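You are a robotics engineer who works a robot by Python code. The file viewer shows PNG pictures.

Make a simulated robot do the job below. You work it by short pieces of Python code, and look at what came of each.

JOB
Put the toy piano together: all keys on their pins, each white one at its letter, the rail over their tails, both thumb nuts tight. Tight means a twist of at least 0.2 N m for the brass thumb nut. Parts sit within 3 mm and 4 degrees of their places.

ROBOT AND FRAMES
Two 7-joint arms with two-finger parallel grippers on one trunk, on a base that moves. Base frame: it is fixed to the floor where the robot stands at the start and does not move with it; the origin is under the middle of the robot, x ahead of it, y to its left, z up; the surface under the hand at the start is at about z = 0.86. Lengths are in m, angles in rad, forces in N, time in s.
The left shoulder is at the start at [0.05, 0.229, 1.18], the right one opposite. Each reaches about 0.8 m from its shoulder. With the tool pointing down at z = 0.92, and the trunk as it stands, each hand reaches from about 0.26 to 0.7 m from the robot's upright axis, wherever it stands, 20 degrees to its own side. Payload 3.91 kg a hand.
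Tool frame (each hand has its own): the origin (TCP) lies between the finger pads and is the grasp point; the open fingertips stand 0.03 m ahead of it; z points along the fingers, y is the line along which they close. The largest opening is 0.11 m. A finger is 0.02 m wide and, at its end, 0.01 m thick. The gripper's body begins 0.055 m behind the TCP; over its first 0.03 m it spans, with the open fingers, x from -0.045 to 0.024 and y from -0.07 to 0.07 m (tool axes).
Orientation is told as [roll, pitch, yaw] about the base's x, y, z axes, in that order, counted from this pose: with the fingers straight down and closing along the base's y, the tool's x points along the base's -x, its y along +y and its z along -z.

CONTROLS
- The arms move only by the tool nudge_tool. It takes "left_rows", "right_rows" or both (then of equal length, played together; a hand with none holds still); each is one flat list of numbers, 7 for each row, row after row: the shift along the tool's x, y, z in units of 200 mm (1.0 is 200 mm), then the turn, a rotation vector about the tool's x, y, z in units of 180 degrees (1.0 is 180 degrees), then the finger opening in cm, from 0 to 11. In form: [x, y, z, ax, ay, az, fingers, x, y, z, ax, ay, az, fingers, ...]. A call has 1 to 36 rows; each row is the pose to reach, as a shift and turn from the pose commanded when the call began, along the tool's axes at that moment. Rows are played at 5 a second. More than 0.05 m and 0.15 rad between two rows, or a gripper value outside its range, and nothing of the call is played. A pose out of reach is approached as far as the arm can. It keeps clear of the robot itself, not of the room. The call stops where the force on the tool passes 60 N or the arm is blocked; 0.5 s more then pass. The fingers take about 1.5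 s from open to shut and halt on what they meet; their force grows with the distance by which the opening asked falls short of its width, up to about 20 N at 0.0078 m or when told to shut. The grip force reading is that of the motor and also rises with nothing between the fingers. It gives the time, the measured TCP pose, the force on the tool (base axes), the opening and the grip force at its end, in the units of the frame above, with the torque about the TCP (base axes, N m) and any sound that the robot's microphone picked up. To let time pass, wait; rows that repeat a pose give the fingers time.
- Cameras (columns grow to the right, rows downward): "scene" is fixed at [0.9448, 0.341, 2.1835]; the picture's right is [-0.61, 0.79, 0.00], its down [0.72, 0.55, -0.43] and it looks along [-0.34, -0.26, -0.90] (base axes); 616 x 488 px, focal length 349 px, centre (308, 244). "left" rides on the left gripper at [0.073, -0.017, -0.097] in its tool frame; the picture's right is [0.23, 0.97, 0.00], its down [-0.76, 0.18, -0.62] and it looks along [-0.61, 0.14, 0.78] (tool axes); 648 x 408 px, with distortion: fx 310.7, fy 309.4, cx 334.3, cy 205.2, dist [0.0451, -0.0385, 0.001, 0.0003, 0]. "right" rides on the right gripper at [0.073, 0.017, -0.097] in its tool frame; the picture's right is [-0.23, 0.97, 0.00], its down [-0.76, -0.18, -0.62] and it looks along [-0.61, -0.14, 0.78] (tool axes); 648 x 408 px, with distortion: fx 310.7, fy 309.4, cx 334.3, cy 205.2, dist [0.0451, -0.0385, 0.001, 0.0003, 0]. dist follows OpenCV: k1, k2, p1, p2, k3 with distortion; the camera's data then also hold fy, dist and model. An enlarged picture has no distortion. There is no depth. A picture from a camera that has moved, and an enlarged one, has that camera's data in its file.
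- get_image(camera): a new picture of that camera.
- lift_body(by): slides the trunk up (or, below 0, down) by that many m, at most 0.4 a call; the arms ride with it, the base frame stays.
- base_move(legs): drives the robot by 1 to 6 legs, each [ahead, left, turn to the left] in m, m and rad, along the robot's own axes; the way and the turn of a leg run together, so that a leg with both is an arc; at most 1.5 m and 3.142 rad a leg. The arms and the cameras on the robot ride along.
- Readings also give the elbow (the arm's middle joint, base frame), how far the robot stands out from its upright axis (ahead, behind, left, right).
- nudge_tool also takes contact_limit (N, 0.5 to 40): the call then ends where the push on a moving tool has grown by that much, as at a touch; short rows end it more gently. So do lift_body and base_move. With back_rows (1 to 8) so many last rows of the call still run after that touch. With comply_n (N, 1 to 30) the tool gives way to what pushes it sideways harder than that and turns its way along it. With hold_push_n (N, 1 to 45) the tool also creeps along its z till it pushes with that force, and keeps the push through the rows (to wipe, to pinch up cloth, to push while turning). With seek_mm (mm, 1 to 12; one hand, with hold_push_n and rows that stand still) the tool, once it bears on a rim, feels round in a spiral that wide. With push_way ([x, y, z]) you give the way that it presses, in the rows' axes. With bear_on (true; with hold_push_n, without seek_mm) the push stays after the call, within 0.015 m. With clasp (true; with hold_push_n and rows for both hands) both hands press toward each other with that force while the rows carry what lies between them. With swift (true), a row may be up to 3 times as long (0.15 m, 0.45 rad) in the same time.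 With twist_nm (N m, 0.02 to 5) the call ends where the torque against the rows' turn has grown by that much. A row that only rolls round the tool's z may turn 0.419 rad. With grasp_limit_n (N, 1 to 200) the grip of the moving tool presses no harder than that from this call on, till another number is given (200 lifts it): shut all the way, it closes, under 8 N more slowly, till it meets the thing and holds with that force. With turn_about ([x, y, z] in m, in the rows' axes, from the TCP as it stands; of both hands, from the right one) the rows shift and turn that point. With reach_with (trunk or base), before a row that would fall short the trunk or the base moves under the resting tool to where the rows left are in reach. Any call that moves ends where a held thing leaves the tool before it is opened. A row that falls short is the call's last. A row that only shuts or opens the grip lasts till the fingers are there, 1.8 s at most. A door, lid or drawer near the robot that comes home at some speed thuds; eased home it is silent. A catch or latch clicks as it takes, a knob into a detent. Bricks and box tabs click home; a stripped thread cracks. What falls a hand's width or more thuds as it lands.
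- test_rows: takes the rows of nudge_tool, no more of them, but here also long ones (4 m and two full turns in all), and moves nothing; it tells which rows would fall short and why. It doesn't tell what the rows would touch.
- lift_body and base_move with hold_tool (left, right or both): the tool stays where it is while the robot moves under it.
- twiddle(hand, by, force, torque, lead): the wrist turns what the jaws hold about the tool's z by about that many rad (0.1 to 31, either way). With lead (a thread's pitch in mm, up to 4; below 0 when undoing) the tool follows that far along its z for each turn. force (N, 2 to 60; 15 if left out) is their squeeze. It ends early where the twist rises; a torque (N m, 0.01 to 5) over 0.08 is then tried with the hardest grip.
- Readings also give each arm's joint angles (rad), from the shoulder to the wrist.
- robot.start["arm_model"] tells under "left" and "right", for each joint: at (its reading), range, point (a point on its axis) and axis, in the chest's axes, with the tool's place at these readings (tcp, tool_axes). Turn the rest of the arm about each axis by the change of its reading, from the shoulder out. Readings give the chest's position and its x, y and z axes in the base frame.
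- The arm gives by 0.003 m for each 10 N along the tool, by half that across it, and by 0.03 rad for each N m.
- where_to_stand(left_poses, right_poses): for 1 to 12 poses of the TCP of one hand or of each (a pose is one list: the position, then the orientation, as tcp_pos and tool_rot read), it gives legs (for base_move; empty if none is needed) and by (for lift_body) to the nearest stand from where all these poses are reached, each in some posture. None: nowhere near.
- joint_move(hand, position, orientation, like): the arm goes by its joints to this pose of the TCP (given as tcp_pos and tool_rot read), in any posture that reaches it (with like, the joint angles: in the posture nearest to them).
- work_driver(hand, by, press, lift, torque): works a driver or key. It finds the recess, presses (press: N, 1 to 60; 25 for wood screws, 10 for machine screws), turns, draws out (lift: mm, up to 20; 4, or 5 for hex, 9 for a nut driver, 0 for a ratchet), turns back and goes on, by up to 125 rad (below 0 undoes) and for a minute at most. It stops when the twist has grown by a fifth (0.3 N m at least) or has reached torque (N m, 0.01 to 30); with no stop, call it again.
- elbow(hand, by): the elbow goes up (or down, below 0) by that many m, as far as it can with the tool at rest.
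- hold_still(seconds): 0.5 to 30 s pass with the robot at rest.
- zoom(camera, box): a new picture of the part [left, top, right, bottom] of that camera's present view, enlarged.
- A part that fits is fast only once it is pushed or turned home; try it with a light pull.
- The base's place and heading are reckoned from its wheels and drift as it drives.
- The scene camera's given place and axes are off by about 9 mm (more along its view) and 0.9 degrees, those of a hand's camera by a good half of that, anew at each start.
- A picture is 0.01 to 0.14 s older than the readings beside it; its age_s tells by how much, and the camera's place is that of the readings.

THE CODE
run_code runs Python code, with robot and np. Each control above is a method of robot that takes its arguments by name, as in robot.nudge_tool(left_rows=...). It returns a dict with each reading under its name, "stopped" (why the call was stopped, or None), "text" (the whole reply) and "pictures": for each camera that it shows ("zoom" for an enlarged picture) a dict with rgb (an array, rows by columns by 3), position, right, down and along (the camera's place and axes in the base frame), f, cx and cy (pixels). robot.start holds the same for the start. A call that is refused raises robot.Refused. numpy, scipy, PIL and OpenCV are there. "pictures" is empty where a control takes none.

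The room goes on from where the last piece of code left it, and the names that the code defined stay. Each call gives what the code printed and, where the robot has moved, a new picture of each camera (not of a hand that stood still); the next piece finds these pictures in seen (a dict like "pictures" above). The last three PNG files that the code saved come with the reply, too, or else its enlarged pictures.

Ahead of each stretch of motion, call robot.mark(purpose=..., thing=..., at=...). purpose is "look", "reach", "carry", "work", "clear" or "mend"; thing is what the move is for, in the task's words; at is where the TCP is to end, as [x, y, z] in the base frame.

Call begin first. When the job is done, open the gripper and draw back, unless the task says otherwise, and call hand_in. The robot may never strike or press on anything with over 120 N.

Request:
begin()

```text
The code runs in /workdir/runs/start0.
time_s: 0.0
left_tcp_pos: [0.3983, 0.1229, 1.1445]
left_tool_rot: [-0.001, 0.0, 0.0]
left_ft_force: [0.6, 0.8, 0.2]
left_wrist_torque: [0.01, 0.01, -0.02]
left_width: 0.1098
left_grasp_force: 0.1
left_joint angles: [1.749, 0.613, -1.279, 1.868, -1.304, 1.897, -1.82]
left_elbow: [0.3111, 0.3901, 1.2331]
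right_tcp_pos: [0.3866, -0.2407, 1.1899]
right_tool_rot: [0.0, 0.0, -0.001]
right_ft_force: [0.1, 0.0, -0.6]
right_wrist_torque: [-0.02, 0.01, -0.02]
right_width: 0.11
right_grasp_force: 0.0
right_joint angles: [-0.339, 2.44, 0.63, 1.881, -0.768, 1.436, -2.459]
right_elbow: [0.1456, -0.4189, 1.4037]
trunk travel left (down, up): [-0.4, 0.103]
robot x, y, heading: [-0.0026, -0.0018, -0.0]
stands out: [0.443, 0.295, 0.457, 0.495]
chest position: [0.0001, -0.0002, 1.179]
chest axes: [[1.0, 0.0, 0.0], [0.0, 1.0, 0.0], [0.0, 0.0, 1.0]]
at 0 s; pictures: scene, right, left
```

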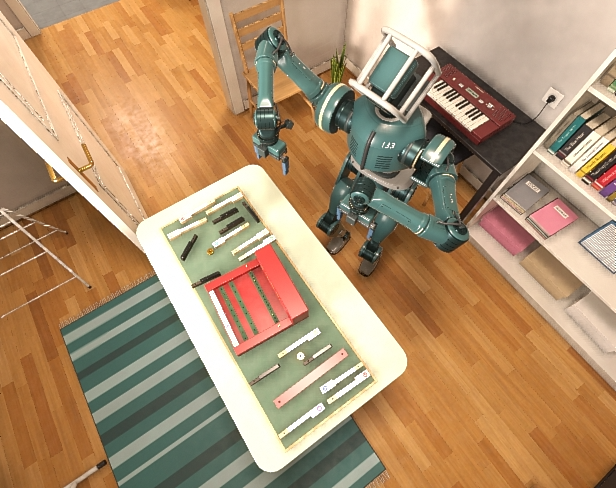

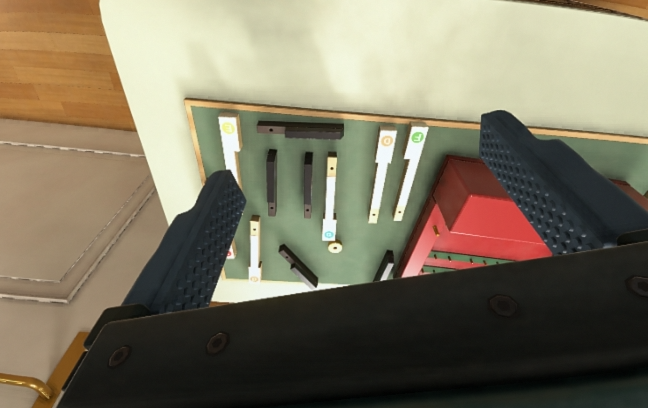

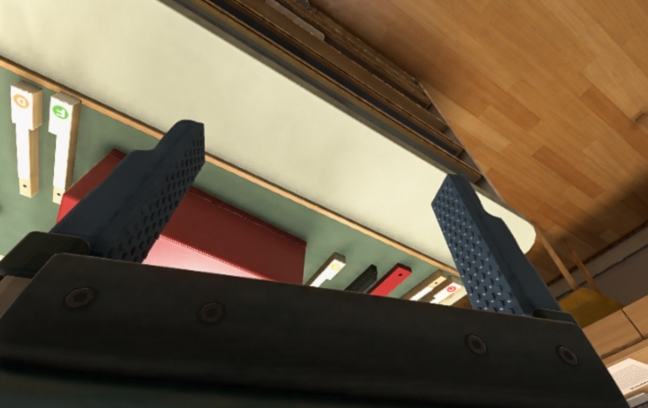

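```python
from PIL import Image
import cv2, json
print(robot.start.keys())
for k,v in robot.start.items():
    if k not in('pictures','text'): print(k,v)
for k,p in robot.start['pictures'].items():
    print(k,{a:b for a,b in p.items() if a!='rgb'})
z=robot.zoom(camera='scene',box=[130,160,410,480])
print(z['text'])
p=z['pictures']['zoom'];print({a:b for a,b in p.items() if a!='rgb'},p['rgb'].shape)
z1=robot.zoom(camera='scene',box=[160,180,290,300])
z2=robot.zoom(camera='scene',box=[240,320,380,450])
```

```text
dict_keys(['stopped', 'text', 'time_s', 'left_tcp_pos', 'left_tool_rot', 'left_ft_force', 'left_wrist_torque', 'left_width', 'left_grasp_force', 'left_joint angles', 'left_elbow', 'right_tcp_pos', 'right_tool_rot', 'right_ft_force', 'right_wrist_torque', 'right_width', 'right_grasp_force', 'right_joint angles', 'right_elbow', 'trunk travel left (down, up)', 'robot x, y, heading', 'stands out', 'chest position', 'chest axes', 'pictures', 'arm_model'])
stopped None
time_s 0.0
left_tcp_pos [0.3983, 0.1229, 1.1445]
left_tool_rot [-0.001, 0.0, 0.0]
left_ft_force [0.6, 0.8, 0.2]
left_wrist_torque [0.01, 0.01, -0.02]
left_width 0.1098
left_grasp_force 0.1
left_joint angles [1.749, 0.613, -1.279, 1.868, -1.304, 1.897, -1.82]
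left_elbow [0.3111, 0.3901, 1.2331]
right_tcp_pos [0.3866, -0.2407, 1.1899]
right_tool_rot [0.0, 0.0, -0.001]
right_ft_force [0.1, 0.0, -0.6]
right_wrist_torque [-0.02, 0.01, -0.02]
right_width 0.11
right_grasp_force 0.0
right_joint angles [-0.339, 2.44, 0.63, 1.881, -0.768, 1.436, -2.459]
right_elbow [0.1456, -0.4189, 1.4037]
trunk travel left (down, up) [-0.4, 0.103]
robot x, y, heading [-0.0026, -0.0018, -0.0]
stands out [0.443, 0.295, 0.457, 0.495]
chest position [0.0001, -0.0002, 1.179]
chest axes [[1.0, 0.0, 0.0], [0.0, 1.0, 0.0], [0.0, 0.0, 1.0]]
arm_model {'left': {'at': [1.74882, 0.61261, -1.2795, 1.86715, -1.30394, 1.89752, -1.82055], 'range': [[-1.15192, 2.96706], [-0.40143, 2.56563], [-2.56563, 2.56563], [0.03491, 2.51327], [-2.86234, 2.86234], [-2.00713, 2.00713], [-3.00197, 3.00197]], 'point': [[0.05, 0.1646, 0.0], [0.05, 0.229, 0.0], [0.1249, 0.2825, 0.0135], [0.3095, 0.3916, 0.0525], [0.3502, 0.3099, 0.0884], [0.3981, 0.1227, 0.1539], [0.3981, 0.1227, 0.0989]], 'axis': [[0.0, -1.0, 0.0], [-0.1771, 0.0, 0.9842], [-0.8053, -0.5749, -0.1449], [0.3321, -0.2349, -0.9135], [-0.2345, 0.9175, -0.3212], [0.9689, 0.2476, 0.0], [-0.0001, 0.0003, 1.0]], 'slides': [False, False, False, False, False, False, False], 'tcp': [0.3981, 0.1227, -0.0361], 'tool_axes': [[-1.0, -0.0005, -0.0001], [-0.0005, 1.0, -0.0003], [0.0001, -0.0003, -1.0]]}, 'right': {'at': [-0.33859, 2.4391, 0.62971, 1.88181, -0.7676, 1.43606, -2.4583], 'range': [[-1.15192, 2.96706], [-0.40143, 2.56563], [-2.56563, 2.56563], [0.03491, 2.51327], [-2.86234, 2.86234], [-2.00713, 2.00713], [-3.00197, 3.00197]], 'point': [[0.05, -0.1646, 0.0], [0.05, -0.229, 0.0], [0.0736, -0.2891, 0.067], [0.1464, -0.4203, 0.225], [0.2304, -0.3698, 0.2264], [0.3872, -0.2421, 0.199], [0.3872, -0.2421, 0.144]], 'axis': [[0.0,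 -1.0, 0.0], [-0.9432, 0.0, 0.3322], [0.2535, -0.6461, 0.7199], [-0.3821, 0.6169, 0.6881], [0.7685, 0.6257, -0.1342], [-0.6314, 0.7755, 0.0001], [0.0, 0.0001, -1.0]], 'slides': [False, False, False, False, False, False, False], 'tcp': [0.3872, -0.2421, 0.009], 'tool_axes': [[-1.0, -0.0001, 0.0], [-0.0001, 1.0, 0.0001], [0.0, 0.0001, -1.0]]}}
scene {'position': array([0.9448, 0.341 , 2.1835]), 'right': array([-0.608 ,  0.7939,  0.    ]), 'down': array([ 0.7165,  0.5487, -0.4308]), 'along': array([-0.3421, -0.262 , -0.9024]), 'f': 349.3, 'cx': 308.0, 'cy': 244.0, 'age_s': 0.064}
right {'position': array([ 0.3154, -0.224 ,  1.2863]), 'right': array([0.2272, 0.9739, 0.0017]), 'down': array([ 0.7614, -0.1787,  0.6232]), 'along': array([ 0.6072, -0.1403, -0.7821]), 'f': 310.7, 'cx': 334.3, 'cy': 205.2, 'fy': 309.4, 'dist': array([ 0.0451, -0.0385,  0.001 ,  0.0003,  0.    ]), 'model': 'radial', 'age_s': 0.083}
left {'position': array([0.3253, 0.1057, 1.241 ]), 'right': array([-2.274e-01,  9.738e-01, -8.000e-04]), 'down': array([0.7618, 0.1784, 0.6228]), 'along': array([ 0.6067,  0.1409, -0.7824]), 'f': 310.7, 'cx': 334.3, 'cy': 205.2, 'fy': 309.4, 'dist': array([ 0.0451, -0.0385,  0.001 ,  0.0003,  0.    ]), 'model': 'radial', 'age_s': 0.08}
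1.53 times; it has an f, cx and cy of its own
{'position': array([0.9448, 0.341 , 2.1835]), 'right': array([-0.608 ,  0.7939,  0.    ]), 'down': array([ 0.7165,  0.5487, -0.4308]), 'along': array([-0.3421, -0.262 , -0.9024]), 'f': 532.7, 'cx': 365.9, 'cy': 128.1, 'age_s': 0.064} (488, 616, 3)
at 0 s; pictures: 002_zoom.png, 003_zoom.png, 004_zoom.png
```

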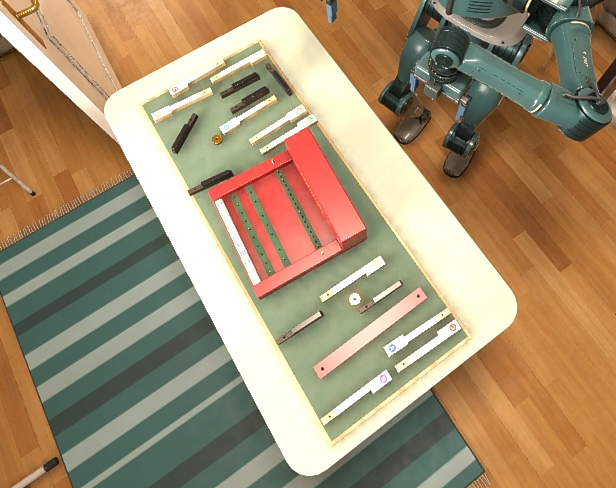

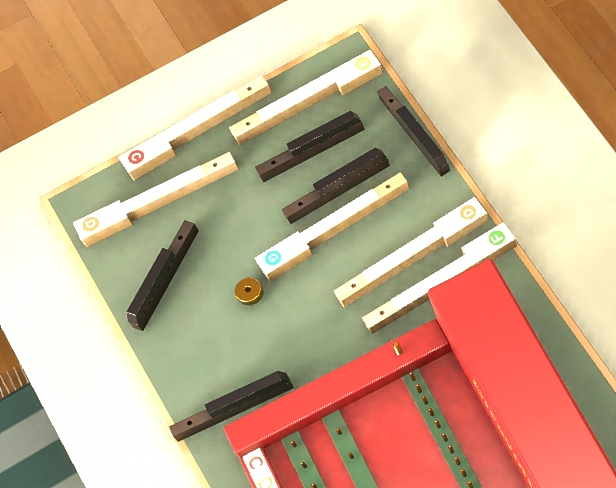

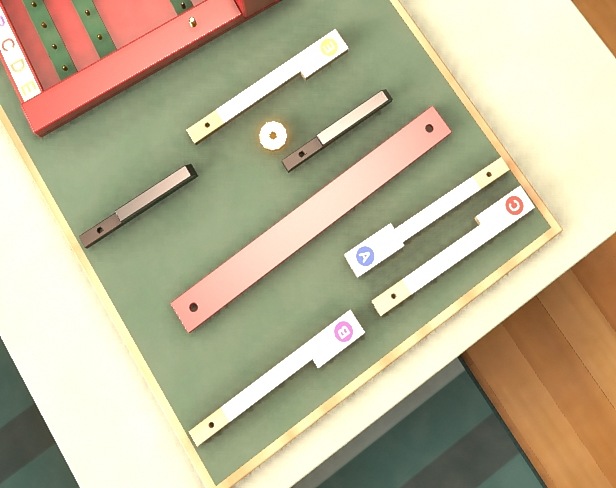

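```python
Z={}
Z['case']=robot.zoom(camera='scene',box=[195,240,325,360])['pictures']['zoom']
Z['c1']=robot.zoom(camera='scene',box=[198,255,278,320])['pictures']['zoom']
Z['c2']=robot.zoom(camera='scene',box=[215,295,295,360])['pictures']['zoom']
```

```text
at 0 s; pictures: 005_zoom.png, 006_zoom.png, 007_zoom.png
```

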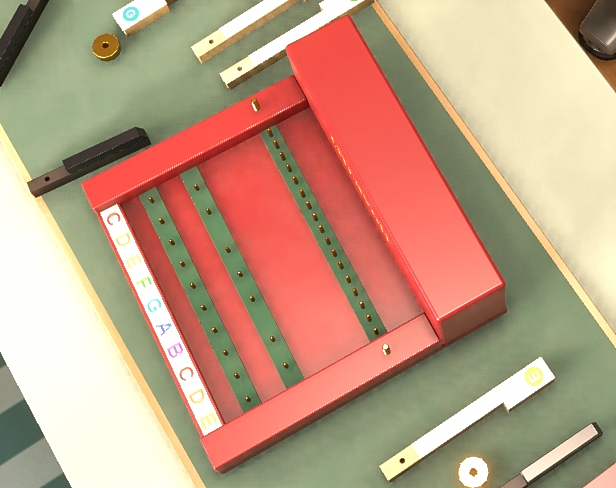

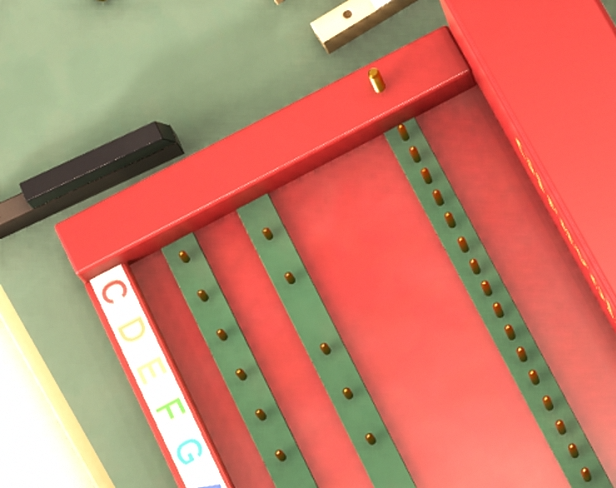

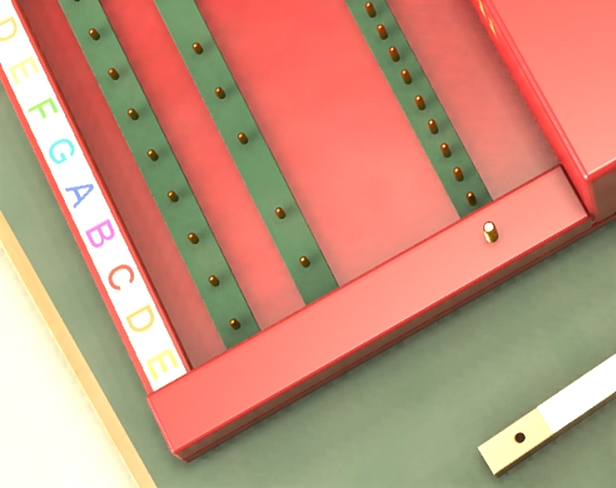

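```python
import pickle
from scipy.spatial.transform import Rotation as Rot
def ray(p,u,v):
    u=np.atleast_1d(np.array(u,float));v=np.atleast_1d(np.array(v,float))
    fy=p.get('fy',p['f'])
    if 'dist' in p and p['dist'] is not None:
        K=np.array([[p['f'],0,p['cx']],[0,fy,p['cy']],[0,0,1]])
        xy=cv2.undistortPoints(np.stack([u,v],-1).reshape(-1,1,2),K,np.array(p['dist'])).reshape(-1,2)
    else:
        xy=np.stack([(u-p['cx'])/p['f'],(v-p['cy'])/fy],-1)
    d=xy[:,:1]*np.array(p['right'])+xy[:,1:]*np.array(p['down'])+np.array(p['along'])
    return d
def onz(p,u,v,z):
    d=ray(p,u,v);o=np.array(p['position'])
    r=o+d*((z-o[2])/d[:,2:3])
    return r[0] if len(r)==1 else r
def proj(p,X):
    X=np.array(X,float);sh=X.shape[:-1];X=X.reshape(-1,3)-np.array(p['position'])
    c=X@np.array([p['right'],p['down'],p['along']]).T
    x=c[:,0]/c[:,2];y=c[:,1]/c[:,2]
    if 'dist' in p and p['dist'] is not None:
        k1,k2,p1,p2,k3=p['dist'];r2=x*x+y*y;r2c=np.minimum(r2,2.2)
        s=1+k1*r2c+k2*r2c**2+k3*r2c**3
        x,y=x*s+2*p1*x*y+p2*(r2+2*x*x),y*s+p1*(r2+2*y*y)+2*p2*x*y
    uv=np.stack([p['f']*x+p['cx'],p.get('fy',p['f'])*y+p['cy']],-1)
    uv[c[:,2]<=0]=-1e4
    return uv.reshape(*sh,2)
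def ortho(ps,x0,x1,y0,y1,z,res):
    # picture: up = +x, left = +y
    xs=np.arange(x1,x0,-res);ys=np.arange(y1,y0,-res)
    X=np.stack([np.repeat(xs[:,None],len(ys),1),np.repeat(ys[None],len(xs),0),np.full((len(xs),len(ys)),z)],-1)
    out=np.zeros(X.shape,np.uint8);best=np.zeros(X.shape[:2])
    for p in ps:
        uv=proj(p,X).astype(np.float32);h,w=p['rgb'].shape[:2]
        m=np.minimum(np.minimum(uv[...,0],w-1-uv[...,0]),np.minimum(uv[...,1],h-1-uv[...,1]))
        im=cv2.remap(p['rgb'],uv[...,0],uv[...,1],cv2.INTER_CUBIC)
        k=m>best;out[k]=im[k];best[k]=m[k]
    return out
def grid(im,x1,y1,res,step=0.05,col=(255,255,0)):
    im=im.copy();h,w=im.shape[:2]
    for x in np.arange(np.floor(x1/step)*step,x1-h*res,-step):
        r=int(round((x1-x)/res));cv2.line(im,(0,r),(12,r),col,1);cv2.putText(im,'%.2f'%x,(14,r+4),0,0.4,(0,0,255),1)
        for y in np.arange(np.floor(y1/step)*step,y1-w*res,-step):
            c=int(round((y1-y)/res));cv2.drawMarker(im,(c,r),(0,255,255),cv2.MARKER_CROSS,5,1)
    for y in np.arange(np.floor(y1/step)*step,y1-w*res,-step):
        c=int(round((y1-y)/res));cv2.line(im,(c,0),(c,12),col,1);cv2.putText(im,'%.2f'%y,(c-15,24),0,0.4,(0,0,255),1)
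    return im
def save(im,n): Image.fromarray(im).save(n)
tiles=[]
for (cx_,cy_) in [(200,225),(235,215),(205,265),(265,250),(235,300),(285,290),(250,345),(310,335),(280,385),(335,365),(300,420),(345,395)]:
    tiles.append(robot.zoom(camera='scene',box=[cx_-51,cy_-40,cx_+51,cy_+41])['pictures']['zoom'])
T0=tiles
o=ortho(tiles,0.35,0.85,-0.55,0.55,0.87,0.0007)
save(grid(o,0.85,0.55,0.0007),'ortho.png')
```

```text
at 0 s; pictures: ortho.png
```

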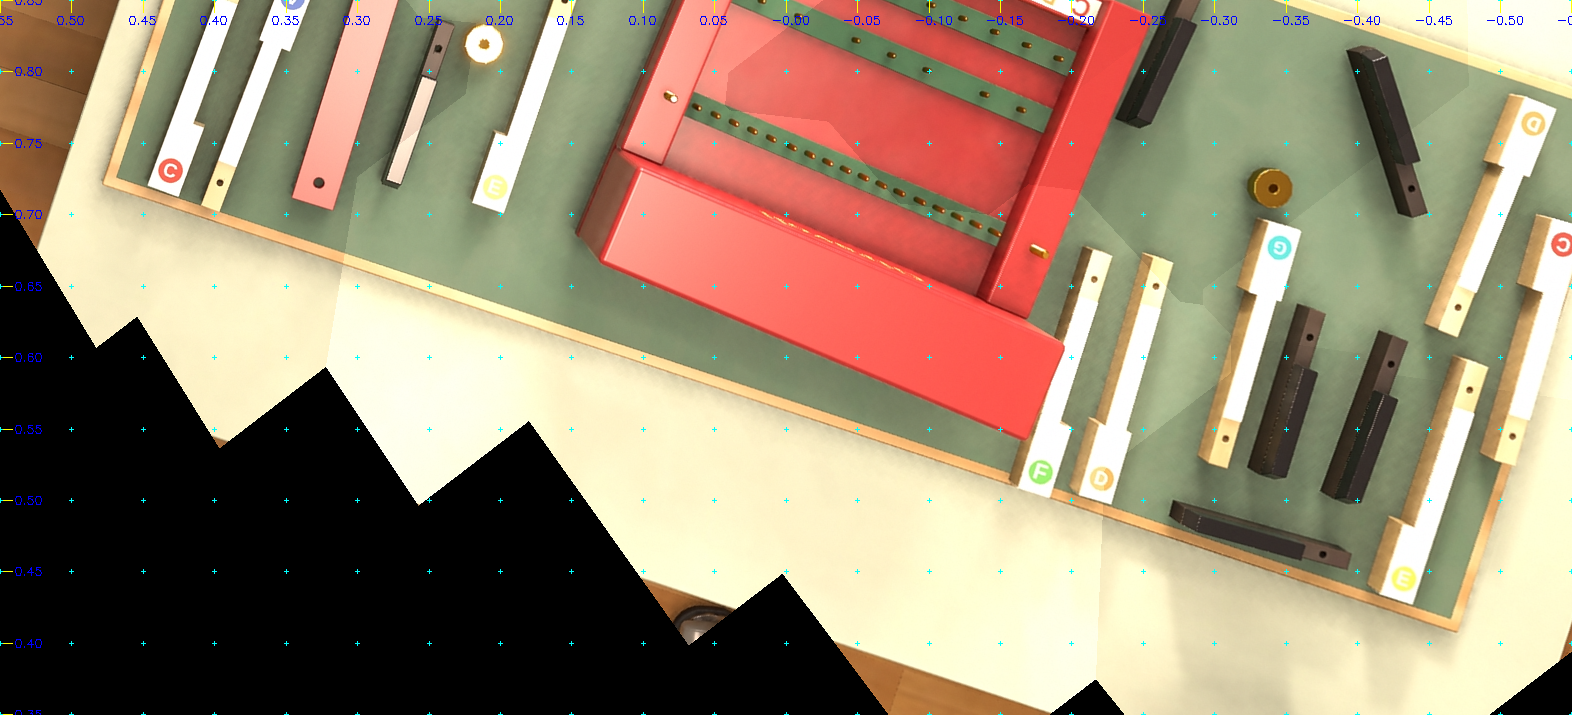

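```python
o=ortho(tiles,0.38,1.12,-0.62,0.52,0.87,0.0007)
save(grid(o,1.12,0.52,0.0007),'ortho.png')
S=robot.start['pictures']
o=ortho([S['scene']],-0.8,2.0,-1.6,1.6,0.86,0.003)
save(grid(o,2.0,1.6,0.003,0.2),'ortho_room.png')
o=ortho([S['scene']],-0.8,2.4,-1.8,1.8,0.0,0.0035)
save(grid(o,2.4,1.8,0.0035,0.2),'ortho_floor.png')
```

```text
at 0 s; pictures: ortho.png, ortho_room.png, ortho_floor.png
```

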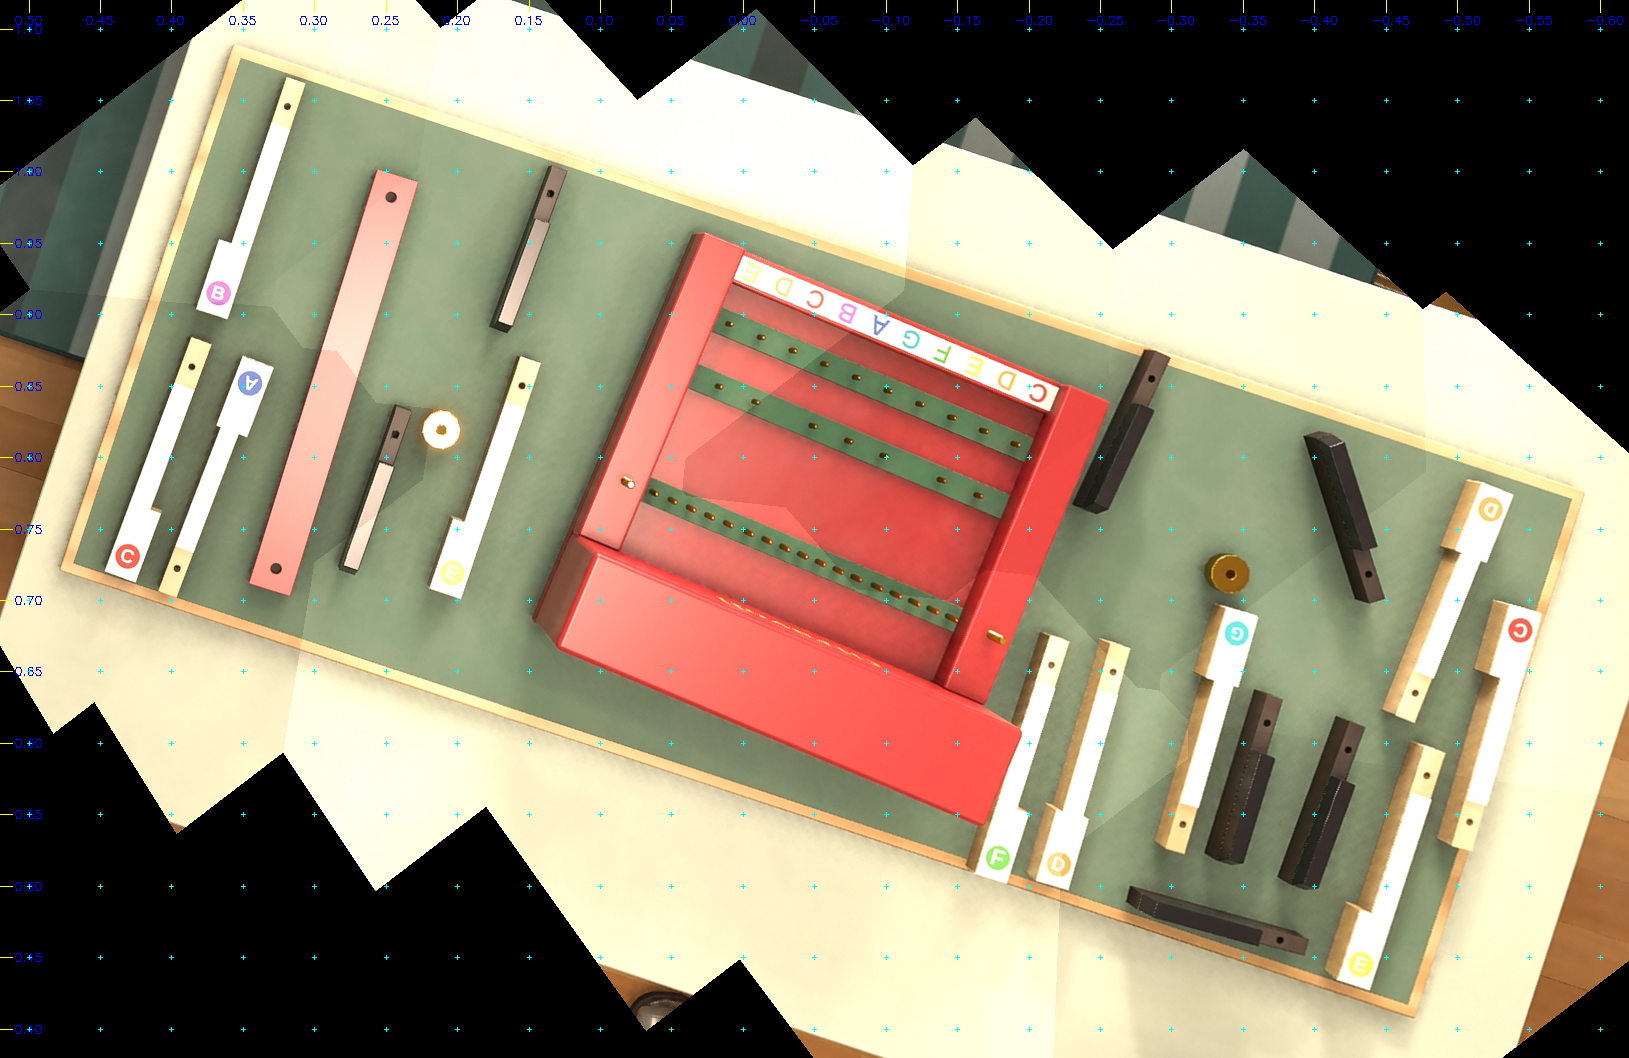

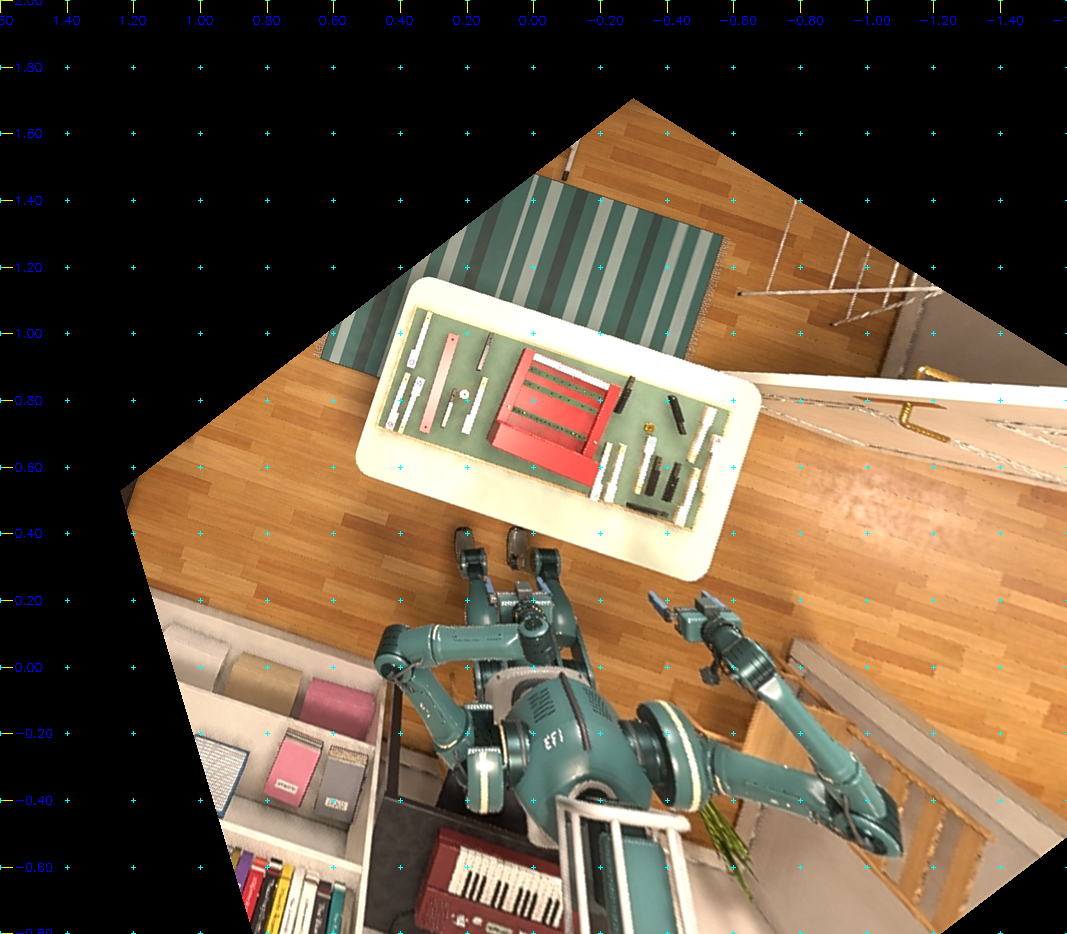

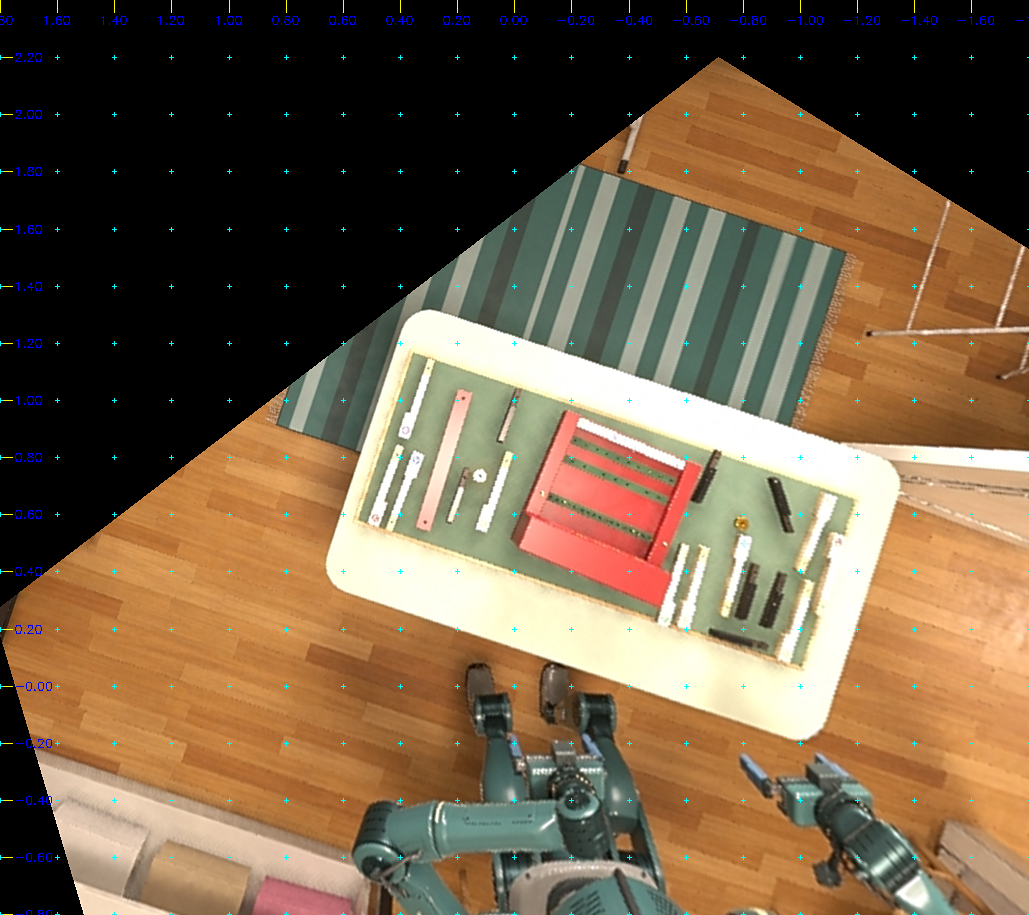

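```python
import time
a=robot.zoom(camera='scene',box=[290,130,470,290])
b=robot.zoom(camera='left',box=[160,0,560,250])
c=robot.zoom(camera='right',box=[180,80,480,300])
```

```text
at 0 s; pictures: 020_zoom.png, 021_zoom.png, 022_zoom.png
```

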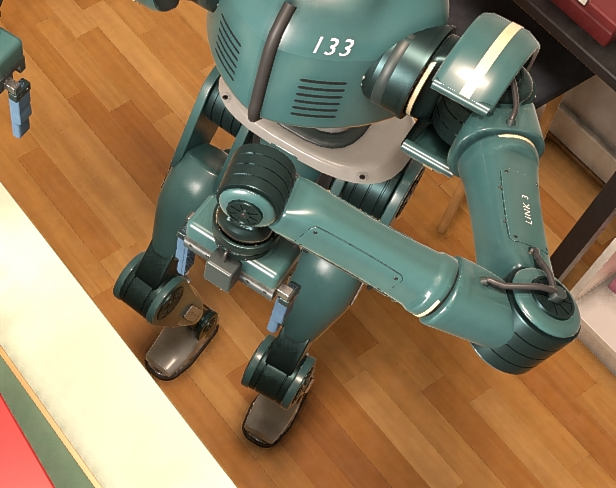

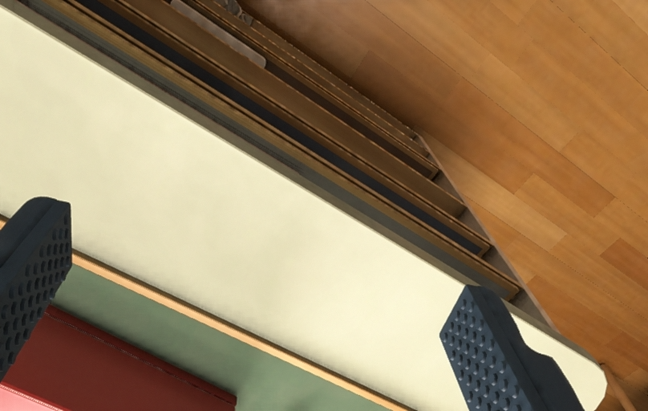

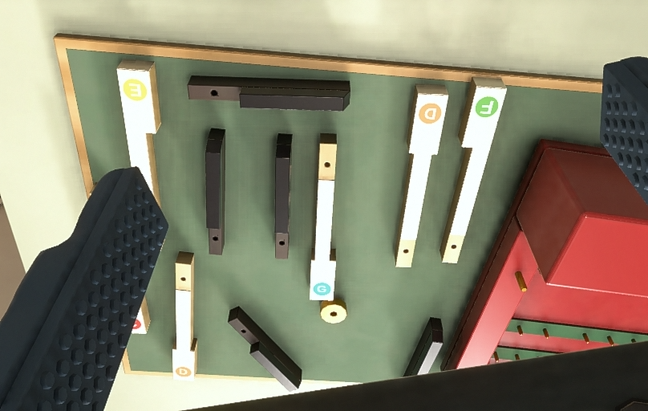

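```python
ZR=c['pictures']['zoom'];ZL=b['pictures']['zoom']
def tri(obs):
    A=np.zeros((3,3));B=np.zeros(3);L=[]
    for p,u,v in obs:
        d=ray(p,u,v)[0];d/=np.linalg.norm(d);M=np.eye(3)-np.outer(d,d);A+=M;B+=M@p['position'];L.append((M,p['position']))
    X=np.linalg.solve(A,B);return X,[round(float(np.linalg.norm(M@(X-o))),4) for M,o in L]
Z1=z1['pictures']['zoom'];Z2=z2['pictures']['zoom']
for n,s,r in [('Fhole',(381,313),(454,247)),('Dhole',(353,286),(405,251)),('Ghole',(388,186),(327,164)),('D2hole',(215,165),(183,279)),('nut',(248,289),(333,313)),('blk',(391,102),(214,93)),('matcorner',(361,26),(56,35)),('stud',(397,343),(521,276))]:
    print(n,tri([(Z1,*s),(ZR,*r)]))
R0=np.diag([-1.,1,-1])
def RT(rpy): return Rot.from_euler('xyz',rpy).as_matrix()@R0
def RPY(R): return Rot.from_matrix(R@R0.T).as_euler('xyz')
for pose in ([0.95,0.3,0.9,0,0,-0.3],[0.85,-0.05,0.9,0,0,-0.3],[1.05,0.0,0.9,0,0,-0.3]):
    print(robot.where_to_stand(left_poses=[pose])['text'])
print(robot.where_to_stand(left_poses=[[0.94,0.36,0.89,0,0,-0.3],[0.83,-0.03,0.9,0,0,-0.39]],right_poses=[[0.8,-0.1,0.9,0,0,-0.39],[0.70,-0.5,0.89,0,0,-0.3]])['text'])
```

```text
Fhole (array([ 0.65962925, -0.19839042,  0.89789574]), [0.0059, 0.0059])
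Dhole (array([ 0.65499755, -0.24070165,  0.89683377]), [0.0056, 0.0056])
Ghole (array([ 0.55042288, -0.28687057,  0.89981542]), [0.006, 0.006])
D2hole (array([ 0.64185353, -0.44617999,  0.89640511]), [0.0065, 0.0065])
nut (array([ 0.72092659, -0.32204702,  0.89323599]), [0.0063, 0.0063])
blk (array([ 0.47378231, -0.35193187,  0.8997563 ]), [0.0058, 0.0058])
matcorner (array([ 0.41442684, -0.45344244,  0.87916136]), [0.007, 0.007])
stud (array([ 0.67917424, -0.15065766,  0.92840912]), [0.0079, 0.0079])
legs: [[0.225, 0.375, 0.0], [0.0, 0.0, -1.571]]
by: -0.1
legs: [[0.075, -0.075, 0.0], [0.0, 0.0, -1.047]]
by: -0.1
legs: [[1.2, -0.6, 0.0]]
by: 0.0
legs: None
by: None
at 0 s; pictures: scene
```

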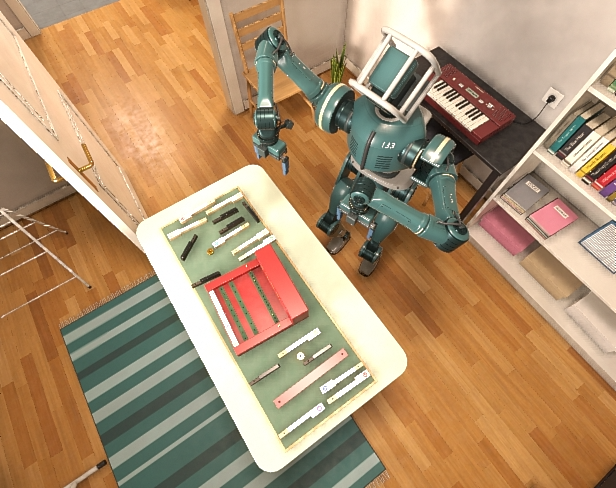

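```python
th=np.radians(-17.5);N=np.array([np.cos(th),np.sin(th),0]);Tt=np.array([-np.sin(th),np.cos(th),0])
nt=lambda X:(round(float(np.dot(X,N)),3),round(float(np.dot(X,Tt)),3))
print('floor corner',nt(onz(ZL,418,135,0)),'floor line',nt(onz(ZL,255,22,0)))
for uv in [(100,60),(300,180),(560,337)]: print('top edge',nt(onz(ZL,*uv,0.865)))
ZA=a['pictures']['zoom']
for z in (0.0,0.05): print('feet',onz(ZA,262,445,z),onz(ZA,160,378,z))
for z in (0.35,0.4,0.45,0.5): print('knee',onz(ZA,268,385,z),onz(ZA,135,300,z), onz(ZA,243,378,z),onz(ZA,114,290,z))
for z in (0.85,0.9,0.95,1.0): print('pelvis',onz(ZA,290,165,z))
for n_ in (0.66,0.70,0.74,0.78,0.82):
  for t0 in (0.0,0.19):
    L=N*n_+Tt*(t0+0.25);R=N*n_+Tt*(t0-0.25)
    r=robot.where_to_stand(left_poses=[[L[0],L[1],0.9,0,0,th]],right_poses=[[R[0],R[1],0.9,0,0,th]])
    print(n_,t0,r['legs'],r['by'], nt([r['legs'][0][0],r['legs'][0][1],0]) if r['legs'] else None)
```

```text
floor corner (0.439, 0.668) floor line (0.435, 0.225)
top edge (0.397, 0.129)
top edge (0.399, 0.285)
top edge (0.403, 0.578)
feet [0.07363073 0.14969294 0.        ] [ 0.07922079 -0.11982064  0.        ]
feet [0.09357965 0.15407368 0.05      ] [ 0.0990417 -0.1092683  0.05     ]
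knee [0.10643895 0.12328702 0.35      ] [ 0.11271069 -0.1818676   0.35      ] [0.12300859 0.07803853 0.35      ] [ 0.11985289 -0.22765751  0.35      ]
knee [0.12930127 0.12922411 0.4       ] [ 0.13540197 -0.16760887  0.4       ] [0.14541904 0.08520956 0.4       ] [ 0.14234941 -0.21215008  0.4       ]
knee [0.15216358 0.13516119 0.45      ] [ 0.15809325 -0.15335014  0.45      ] [0.1678295  0.09238058 0.45      ] [ 0.16484592 -0.19664265  0.45      ]
knee [0.17502589 0.14109828 0.5       ] [ 0.18078453 -0.13909141  0.5       ] [0.19023995 0.09955161 0.5       ] [ 0.18734243 -0.18113522  0.5       ]
pelvis [0.01122492 0.00966319 0.85      ]
pelvis [0.04622961 0.02208677 0.9       ]
pelvis [0.0812343  0.03451034 0.95      ]
pelvis [0.11623899 0.04693392 1.        ]
0.66 0.0 [[0.075, -0.075, 0.0], [0.0, 0.0, -0.262]] -0.1 (0.094, -0.049)
0.66 0.19 [[0.15, 0.15, 0.0], [0.0, 0.0, -0.262]] -0.1 (0.098, 0.188)
0.7 0.0 [[0.075, -0.075, 0.0], [0.0, 0.0, -0.262]] -0.1 (0.094, -0.049)
0.7 0.19 [[0.15, 0.15, 0.0], [0.0, 0.0, -0.262]] -0.1 (0.098, 0.188)
0.74 0.0 None None None
0.74 0.19 None None None
0.78 0.0 None None None
0.78 0.19 None None None
0.82 0.0 None None None
0.82 0.19 None None None
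at 0 s; pictures: scene
```

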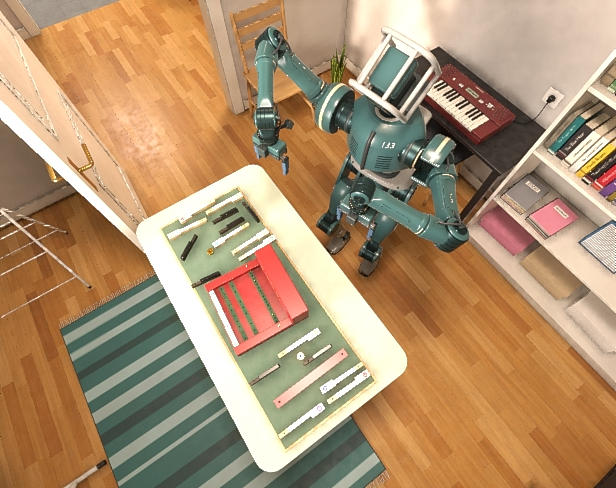

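```python
ZK=robot.zoom(camera='scene',box=[305,195,405,285])['pictures']['zoom']
ZD=robot.zoom(camera='left',box=[200,0,420,140])['pictures']['zoom']
ZH=robot.zoom(camera='scene',box=[335,110,455,215])['pictures']['zoom']
```

```text
at 0 s; pictures: 039_zoom.png, 040_zoom.png, 041_zoom.png
```

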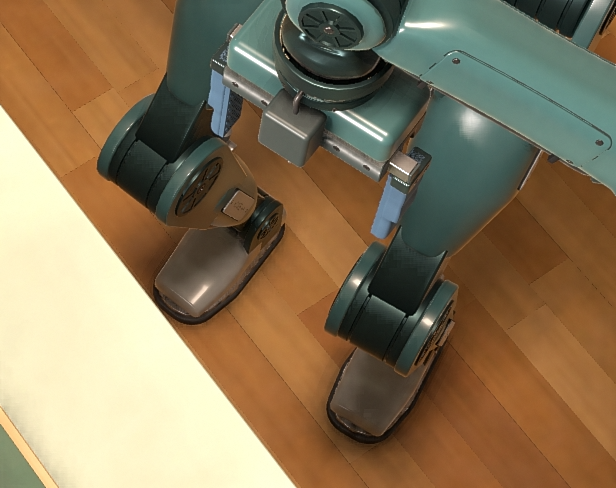

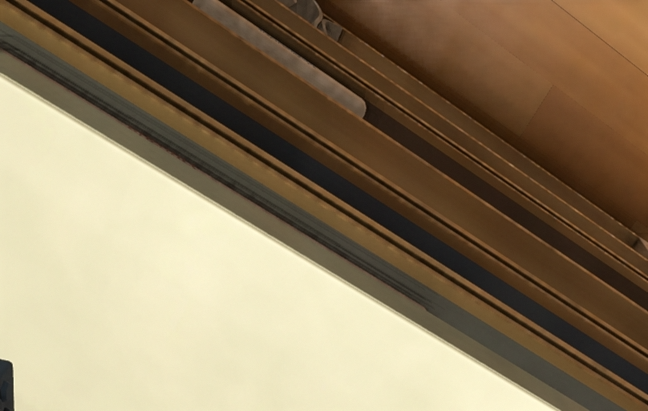

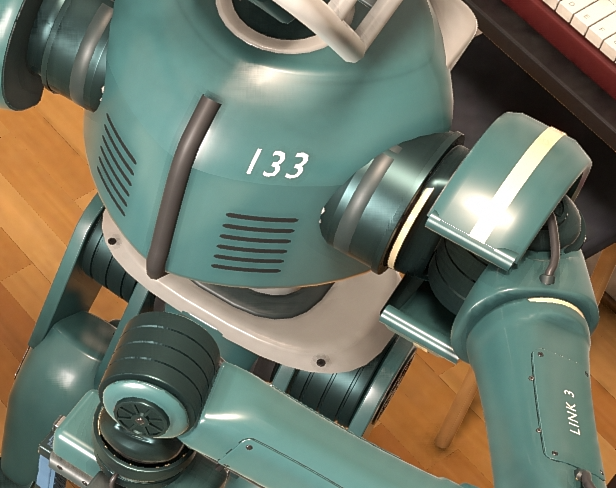

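```python
print('fingertips L', proj(ZK,[[0.3983,0.1229+0.06,1.1145],[0.3983,0.1229-0.06,1.1145]]),'seen (380,236),(220,135)')
print(onz(ZK,380,236,1.1145),onz(ZK,220,135,1.1145))
print('toes',onz(ZK,355,437,0.01),onz(ZK,172,315,0.01))
for z in (0.35,0.4,0.45,0.5,0.55): print('knee centre',z,onz(ZK,393,310,z).round(3),onz(ZK,165,165,z).round(3),'front',onz(ZK,366,350,z).round(3),onz(ZK,132,200,z).round(3))
for z in (0.85,0.9,0.95,1.0): print('pelvis screws',onz(ZH,112,241,z).round(3),onz(ZH,320,362,z).round(3),onz(ZH,195,328,z).round(3))
for z in (1.05,1.1,1.15,1.2): print('chest',onz(ZH,156,275,z).round(3))
AM=robot.start['arm_model']
def fk(h,q,jac=False):
    m=AM[h];R=np.eye(3);t=np.zeros(3);ax=[];pt=[]
    for i in range(7):
        a=np.array(m['axis'][i]);a=a/np.linalg.norm(a);p=np.array(m['point'][i])
        ax.append(R@a);pt.append(R@p+t)
        Ri=Rot.from_rotvec(a*(q[i]-m['at'][i])).as_matrix()
        t=R@(p-Ri@p)+t;R=R@Ri
    P=R@np.array(m['tcp'])+t;RR=R@np.array(m['tool_axes']).T
    if jac:
        J=np.array([np.r_[np.cross(a,P-p),a] for a,p in zip(ax,pt)]).T
        return P,RR,J,pt
    return P,RR
from scipy.optimize import least_squares
def ik(h,P,R,q0,w=0.003):
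    rg=np.array(AM[h]['range']);q0=np.clip(q0,rg[:,0]+0.031,rg[:,1]-0.031)
    def f(q):
        p,r=fk(h,q);return np.r_[p-P,0.2*Rot.from_matrix(r@R.T).as_rotvec(),w*(q-q0)]
    s=least_squares(f,q0,bounds=(rg[:,0]+0.03,rg[:,1]-0.03))
    return s.x,np.linalg.norm(s.fun[:6])
for h in ('left','right'):
    q=np.array(AM[h]['at']);q[3]=0.035
    _,_,_,pt=fk(h,q,True);print(h,np.linalg.norm(pt[5]-pt[1]))
    for e in (0.2,0.4,0.6,0.8):
        q[3]=e;_,_,_,pt=fk(h,q,True);print(e,np.linalg.norm(pt[5]-pt[1]))
```

```text
fingertips L [[381.41546312 237.45685157]
 [225.63806343 136.34173663]] seen (380,236),(220,135)
[0.39785503 0.18152437 1.1145    ] [0.39957007 0.05932186 1.1145    ]
toes [0.08086093 0.14275922 0.01      ] [ 0.08457913 -0.12984785  0.01      ]
knee centre 0.35 [0.072 0.127 0.35 ] [ 0.077 -0.168  0.35 ] front [0.128 0.129 0.35 ] [ 0.134 -0.171  0.35 ]
knee centre 0.4 [0.096 0.132 0.4  ] [ 0.101 -0.154  0.4  ] front [0.15  0.135 0.4  ] [ 0.156 -0.157  0.4  ]
knee centre 0.45 [0.119 0.138 0.45 ] [ 0.125 -0.141  0.45 ] front [0.172 0.141 0.45 ] [ 0.179 -0.143  0.45 ]
knee centre 0.5 [0.143 0.144 0.5  ] [ 0.148 -0.127  0.5  ] front [0.195 0.147 0.5  ] [ 0.201 -0.129  0.5  ]
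knee centre 0.55 [0.167 0.15  0.55 ] [ 0.172 -0.113  0.55 ] front [0.217 0.152 0.55 ] [ 0.223 -0.115  0.55 ]
pelvis screws [-0.035 -0.14   0.85 ] [-0.036  0.106  0.85 ] [ 0.004 -0.014  0.85 ]
pelvis screws [ 0.002 -0.122  0.9  ] [0.    0.115 0.9  ] [ 0.04 -0.    0.9 ]
pelvis screws [ 0.038 -0.104  0.95 ] [0.037 0.124 0.95 ] [0.075 0.013 0.95 ]
pelvis screws [ 0.075 -0.086  1.   ] [0.074 0.133 1.   ] [0.11  0.026 1.   ]
chest [ 0.119 -0.017  1.05 ]
chest [ 0.156 -0.002  1.1  ]
chest [0.192 0.014 1.15 ]
chest [0.228 0.03  1.2  ]
left 0.6107326319188287
0.2 0.6110652705800015
0.4 0.6058990885459926
0.6 0.594680636948356
0.8 0.5775221040663442
right 0.6106550266655757
0.2 0.6109949497277776
0.4 0.6058382349446693
0.6 0.5946298600289484
0.8 0.5774819125777878
at 0 s; pictures: none, as the robot has not moved
```

```python
th=np.radians(-18.2);N=np.array([np.cos(th),np.sin(th),0]);Tt=np.array([-np.sin(th),np.cos(th),0])
goal=N*0.13+Tt*0.19
V=np.array([[np.sin(th)/th,-(1-np.cos(th))/th],[(1-np.cos(th))/th,np.sin(th)/th]])
leg=np.linalg.solve(V,goal[:2]);print(goal,leg)
endp=N*(0.24+0.387)+Tt*(0.19-0.241)+[0,0,1.24]
robot.mark(purpose='reach',thing='toy piano and its keys',at=[float(x) for x in endp])
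r=robot.lift_body(by=0.05);print(r['text'])
ZK2=robot.zoom(camera='scene',box=[305,195,405,285])['pictures']['zoom']
r=robot.base_move(legs=[[float(leg[0]),float(leg[1]),float(th)]]);print(r['text'])
ZK3=robot.zoom(camera='scene',box=[305,195,425,305])['pictures']['zoom']
```

```text
[0.18284    0.13989115 0.        ] [0.1590818  0.16775246]
time_s: 1.2
left_tcp_pos: [0.3977, 0.1231, 1.193]
left_tool_rot: [-0.001, 0.0, 0.0]
left_ft_force: [0.3, 0.6, 0.4]
left_wrist_torque: [-0.02, 0.0, -0.02]
left_width: 0.1098
left_grasp_force: 0.1
left_joint angles: [1.749, 0.614, -1.281, 1.868, -1.304, 1.895, -1.82]
left_elbow: [0.3103, 0.3929, 1.2815]
right_tcp_pos: [0.387, -0.2429, 1.2373]
right_tool_rot: [0.0, 0.0, -0.001]
right_ft_force: [0.6, -0.7, 0.1]
right_wrist_torque: [0.01, 0.02, 0.0]
right_width: 0.11
right_grasp_force: 0.0
right_joint angles: [-0.34, 2.438, 0.63, 1.883, -0.768, 1.436, -2.457]
right_elbow: [0.1478, -0.4226, 1.4555]
trunk travel left (down, up): [-0.45, 0.053]
robot x, y, heading: [-0.0026, -0.0018, -0.0]
stands out: [0.443, 0.295, 0.457, 0.495]
chest position: [0.0002, -0.0002, 1.2301]
chest axes: [[1.0, 0.0, -0.0002], [0.0, 1.0, 0.0], [0.0002, 0.0, 1.0]]
time_s: 9.4
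left_tcp_pos: [0.5767, 0.1341, 1.1941]
left_tool_rot: [0.001, 0.0, -0.281]
left_ft_force: [-0.4, -0.6, 0.6]
left_wrist_torque: [-0.04, -0.02, 0.0]
left_width: 0.1098
left_grasp_force: 0.0
left_joint angles: [1.749, 0.613, -1.281, 1.868, -1.304, 1.897, -1.82]
left_elbow: [0.5682, 0.4147, 1.2828]
right_tcp_pos: [0.4649, -0.2137, 1.2388]
right_tool_rot: [0.0, 0.001, -0.281]
right_ft_force: [-1.3, -0.5, -0.1]
right_wrist_torque: [-0.01, 0.01, 0.02]
right_width: 0.11
right_grasp_force: 0.1
right_joint angles: [-0.339, 2.438, 0.63, 1.881, -0.768, 1.436, -2.457]
right_elbow: [0.1871, -0.3185, 1.4537]
trunk travel left (down, up): [-0.45, 0.053]
robot x, y, heading: [0.1558, 0.1222, -0.28]
stands out: [0.443, 0.295, 0.457, 0.495]
chest position: [0.1617, 0.1264, 1.2304]
chest axes: [[0.9604, -0.2786, 0.0], [0.2786, 0.9604, 0.0], [0.0, 0.0, 1.0]]
stops so far: 1
stopped in leg 1: the robot was blocked (the scanner: something stands in the base's way); the commanded pose is now the measured one
at 9 s; pictures: scene, right, left, 043_zoom.png, 045_zoom.png
```

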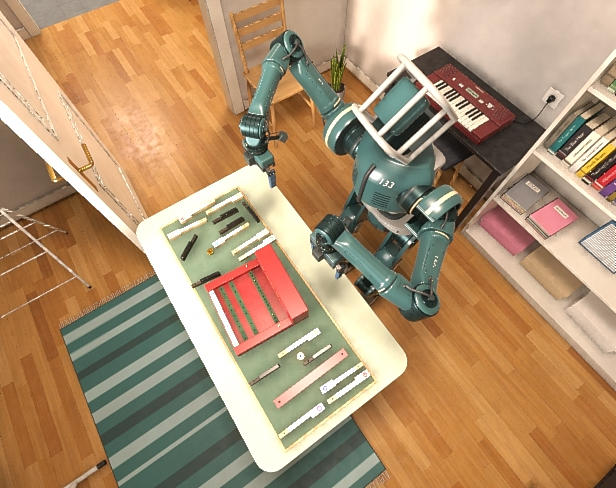

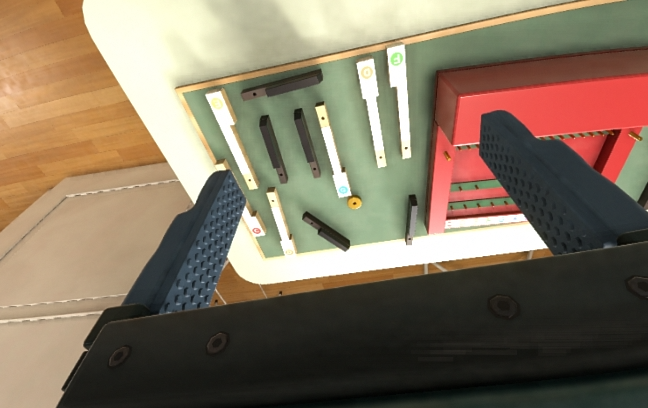

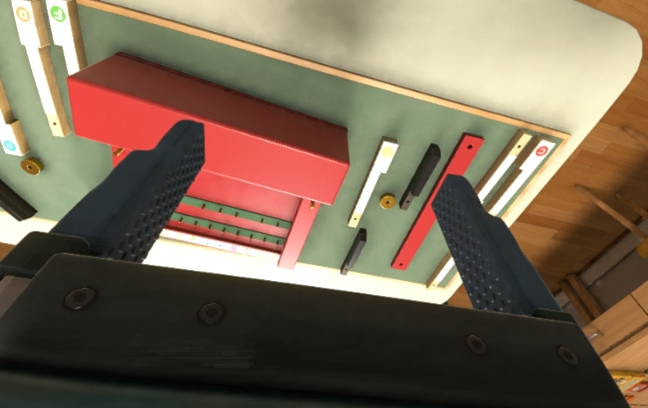

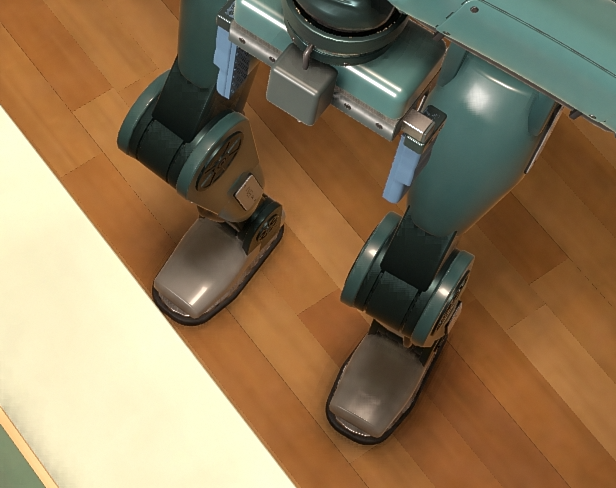

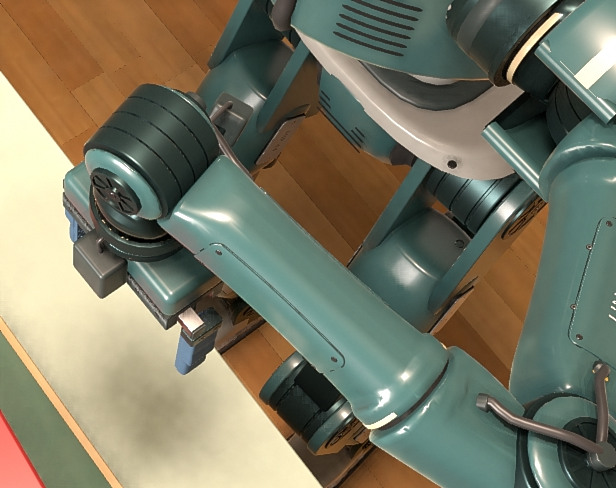

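```python
r1=r
V1={}
V1['Rc']=robot.zoom(camera='right',box=[410,50,648,250])['pictures']['zoom']
V1['Lc']=robot.zoom(camera='left',box=[130,110,400,290])['pictures']['zoom']
V1['Lp']=robot.zoom(camera='left',box=[330,110,590,300])['pictures']['zoom']
V1['Rp']=robot.zoom(camera='right',box=[170,40,450,260])['pictures']['zoom']
V1['Rfull']=seen['right'];V1['Lfull']=seen['left']
for k in ('Rc','Lc','Lp'):
    save(cv2.resize(V1[k]['rgb'],None,fx=2,fy=2,interpolation=cv2.INTER_CUBIC),k+'.png')
```

```text
at 9 s; pictures: Rc.png, Lc.png, Lp.png
```

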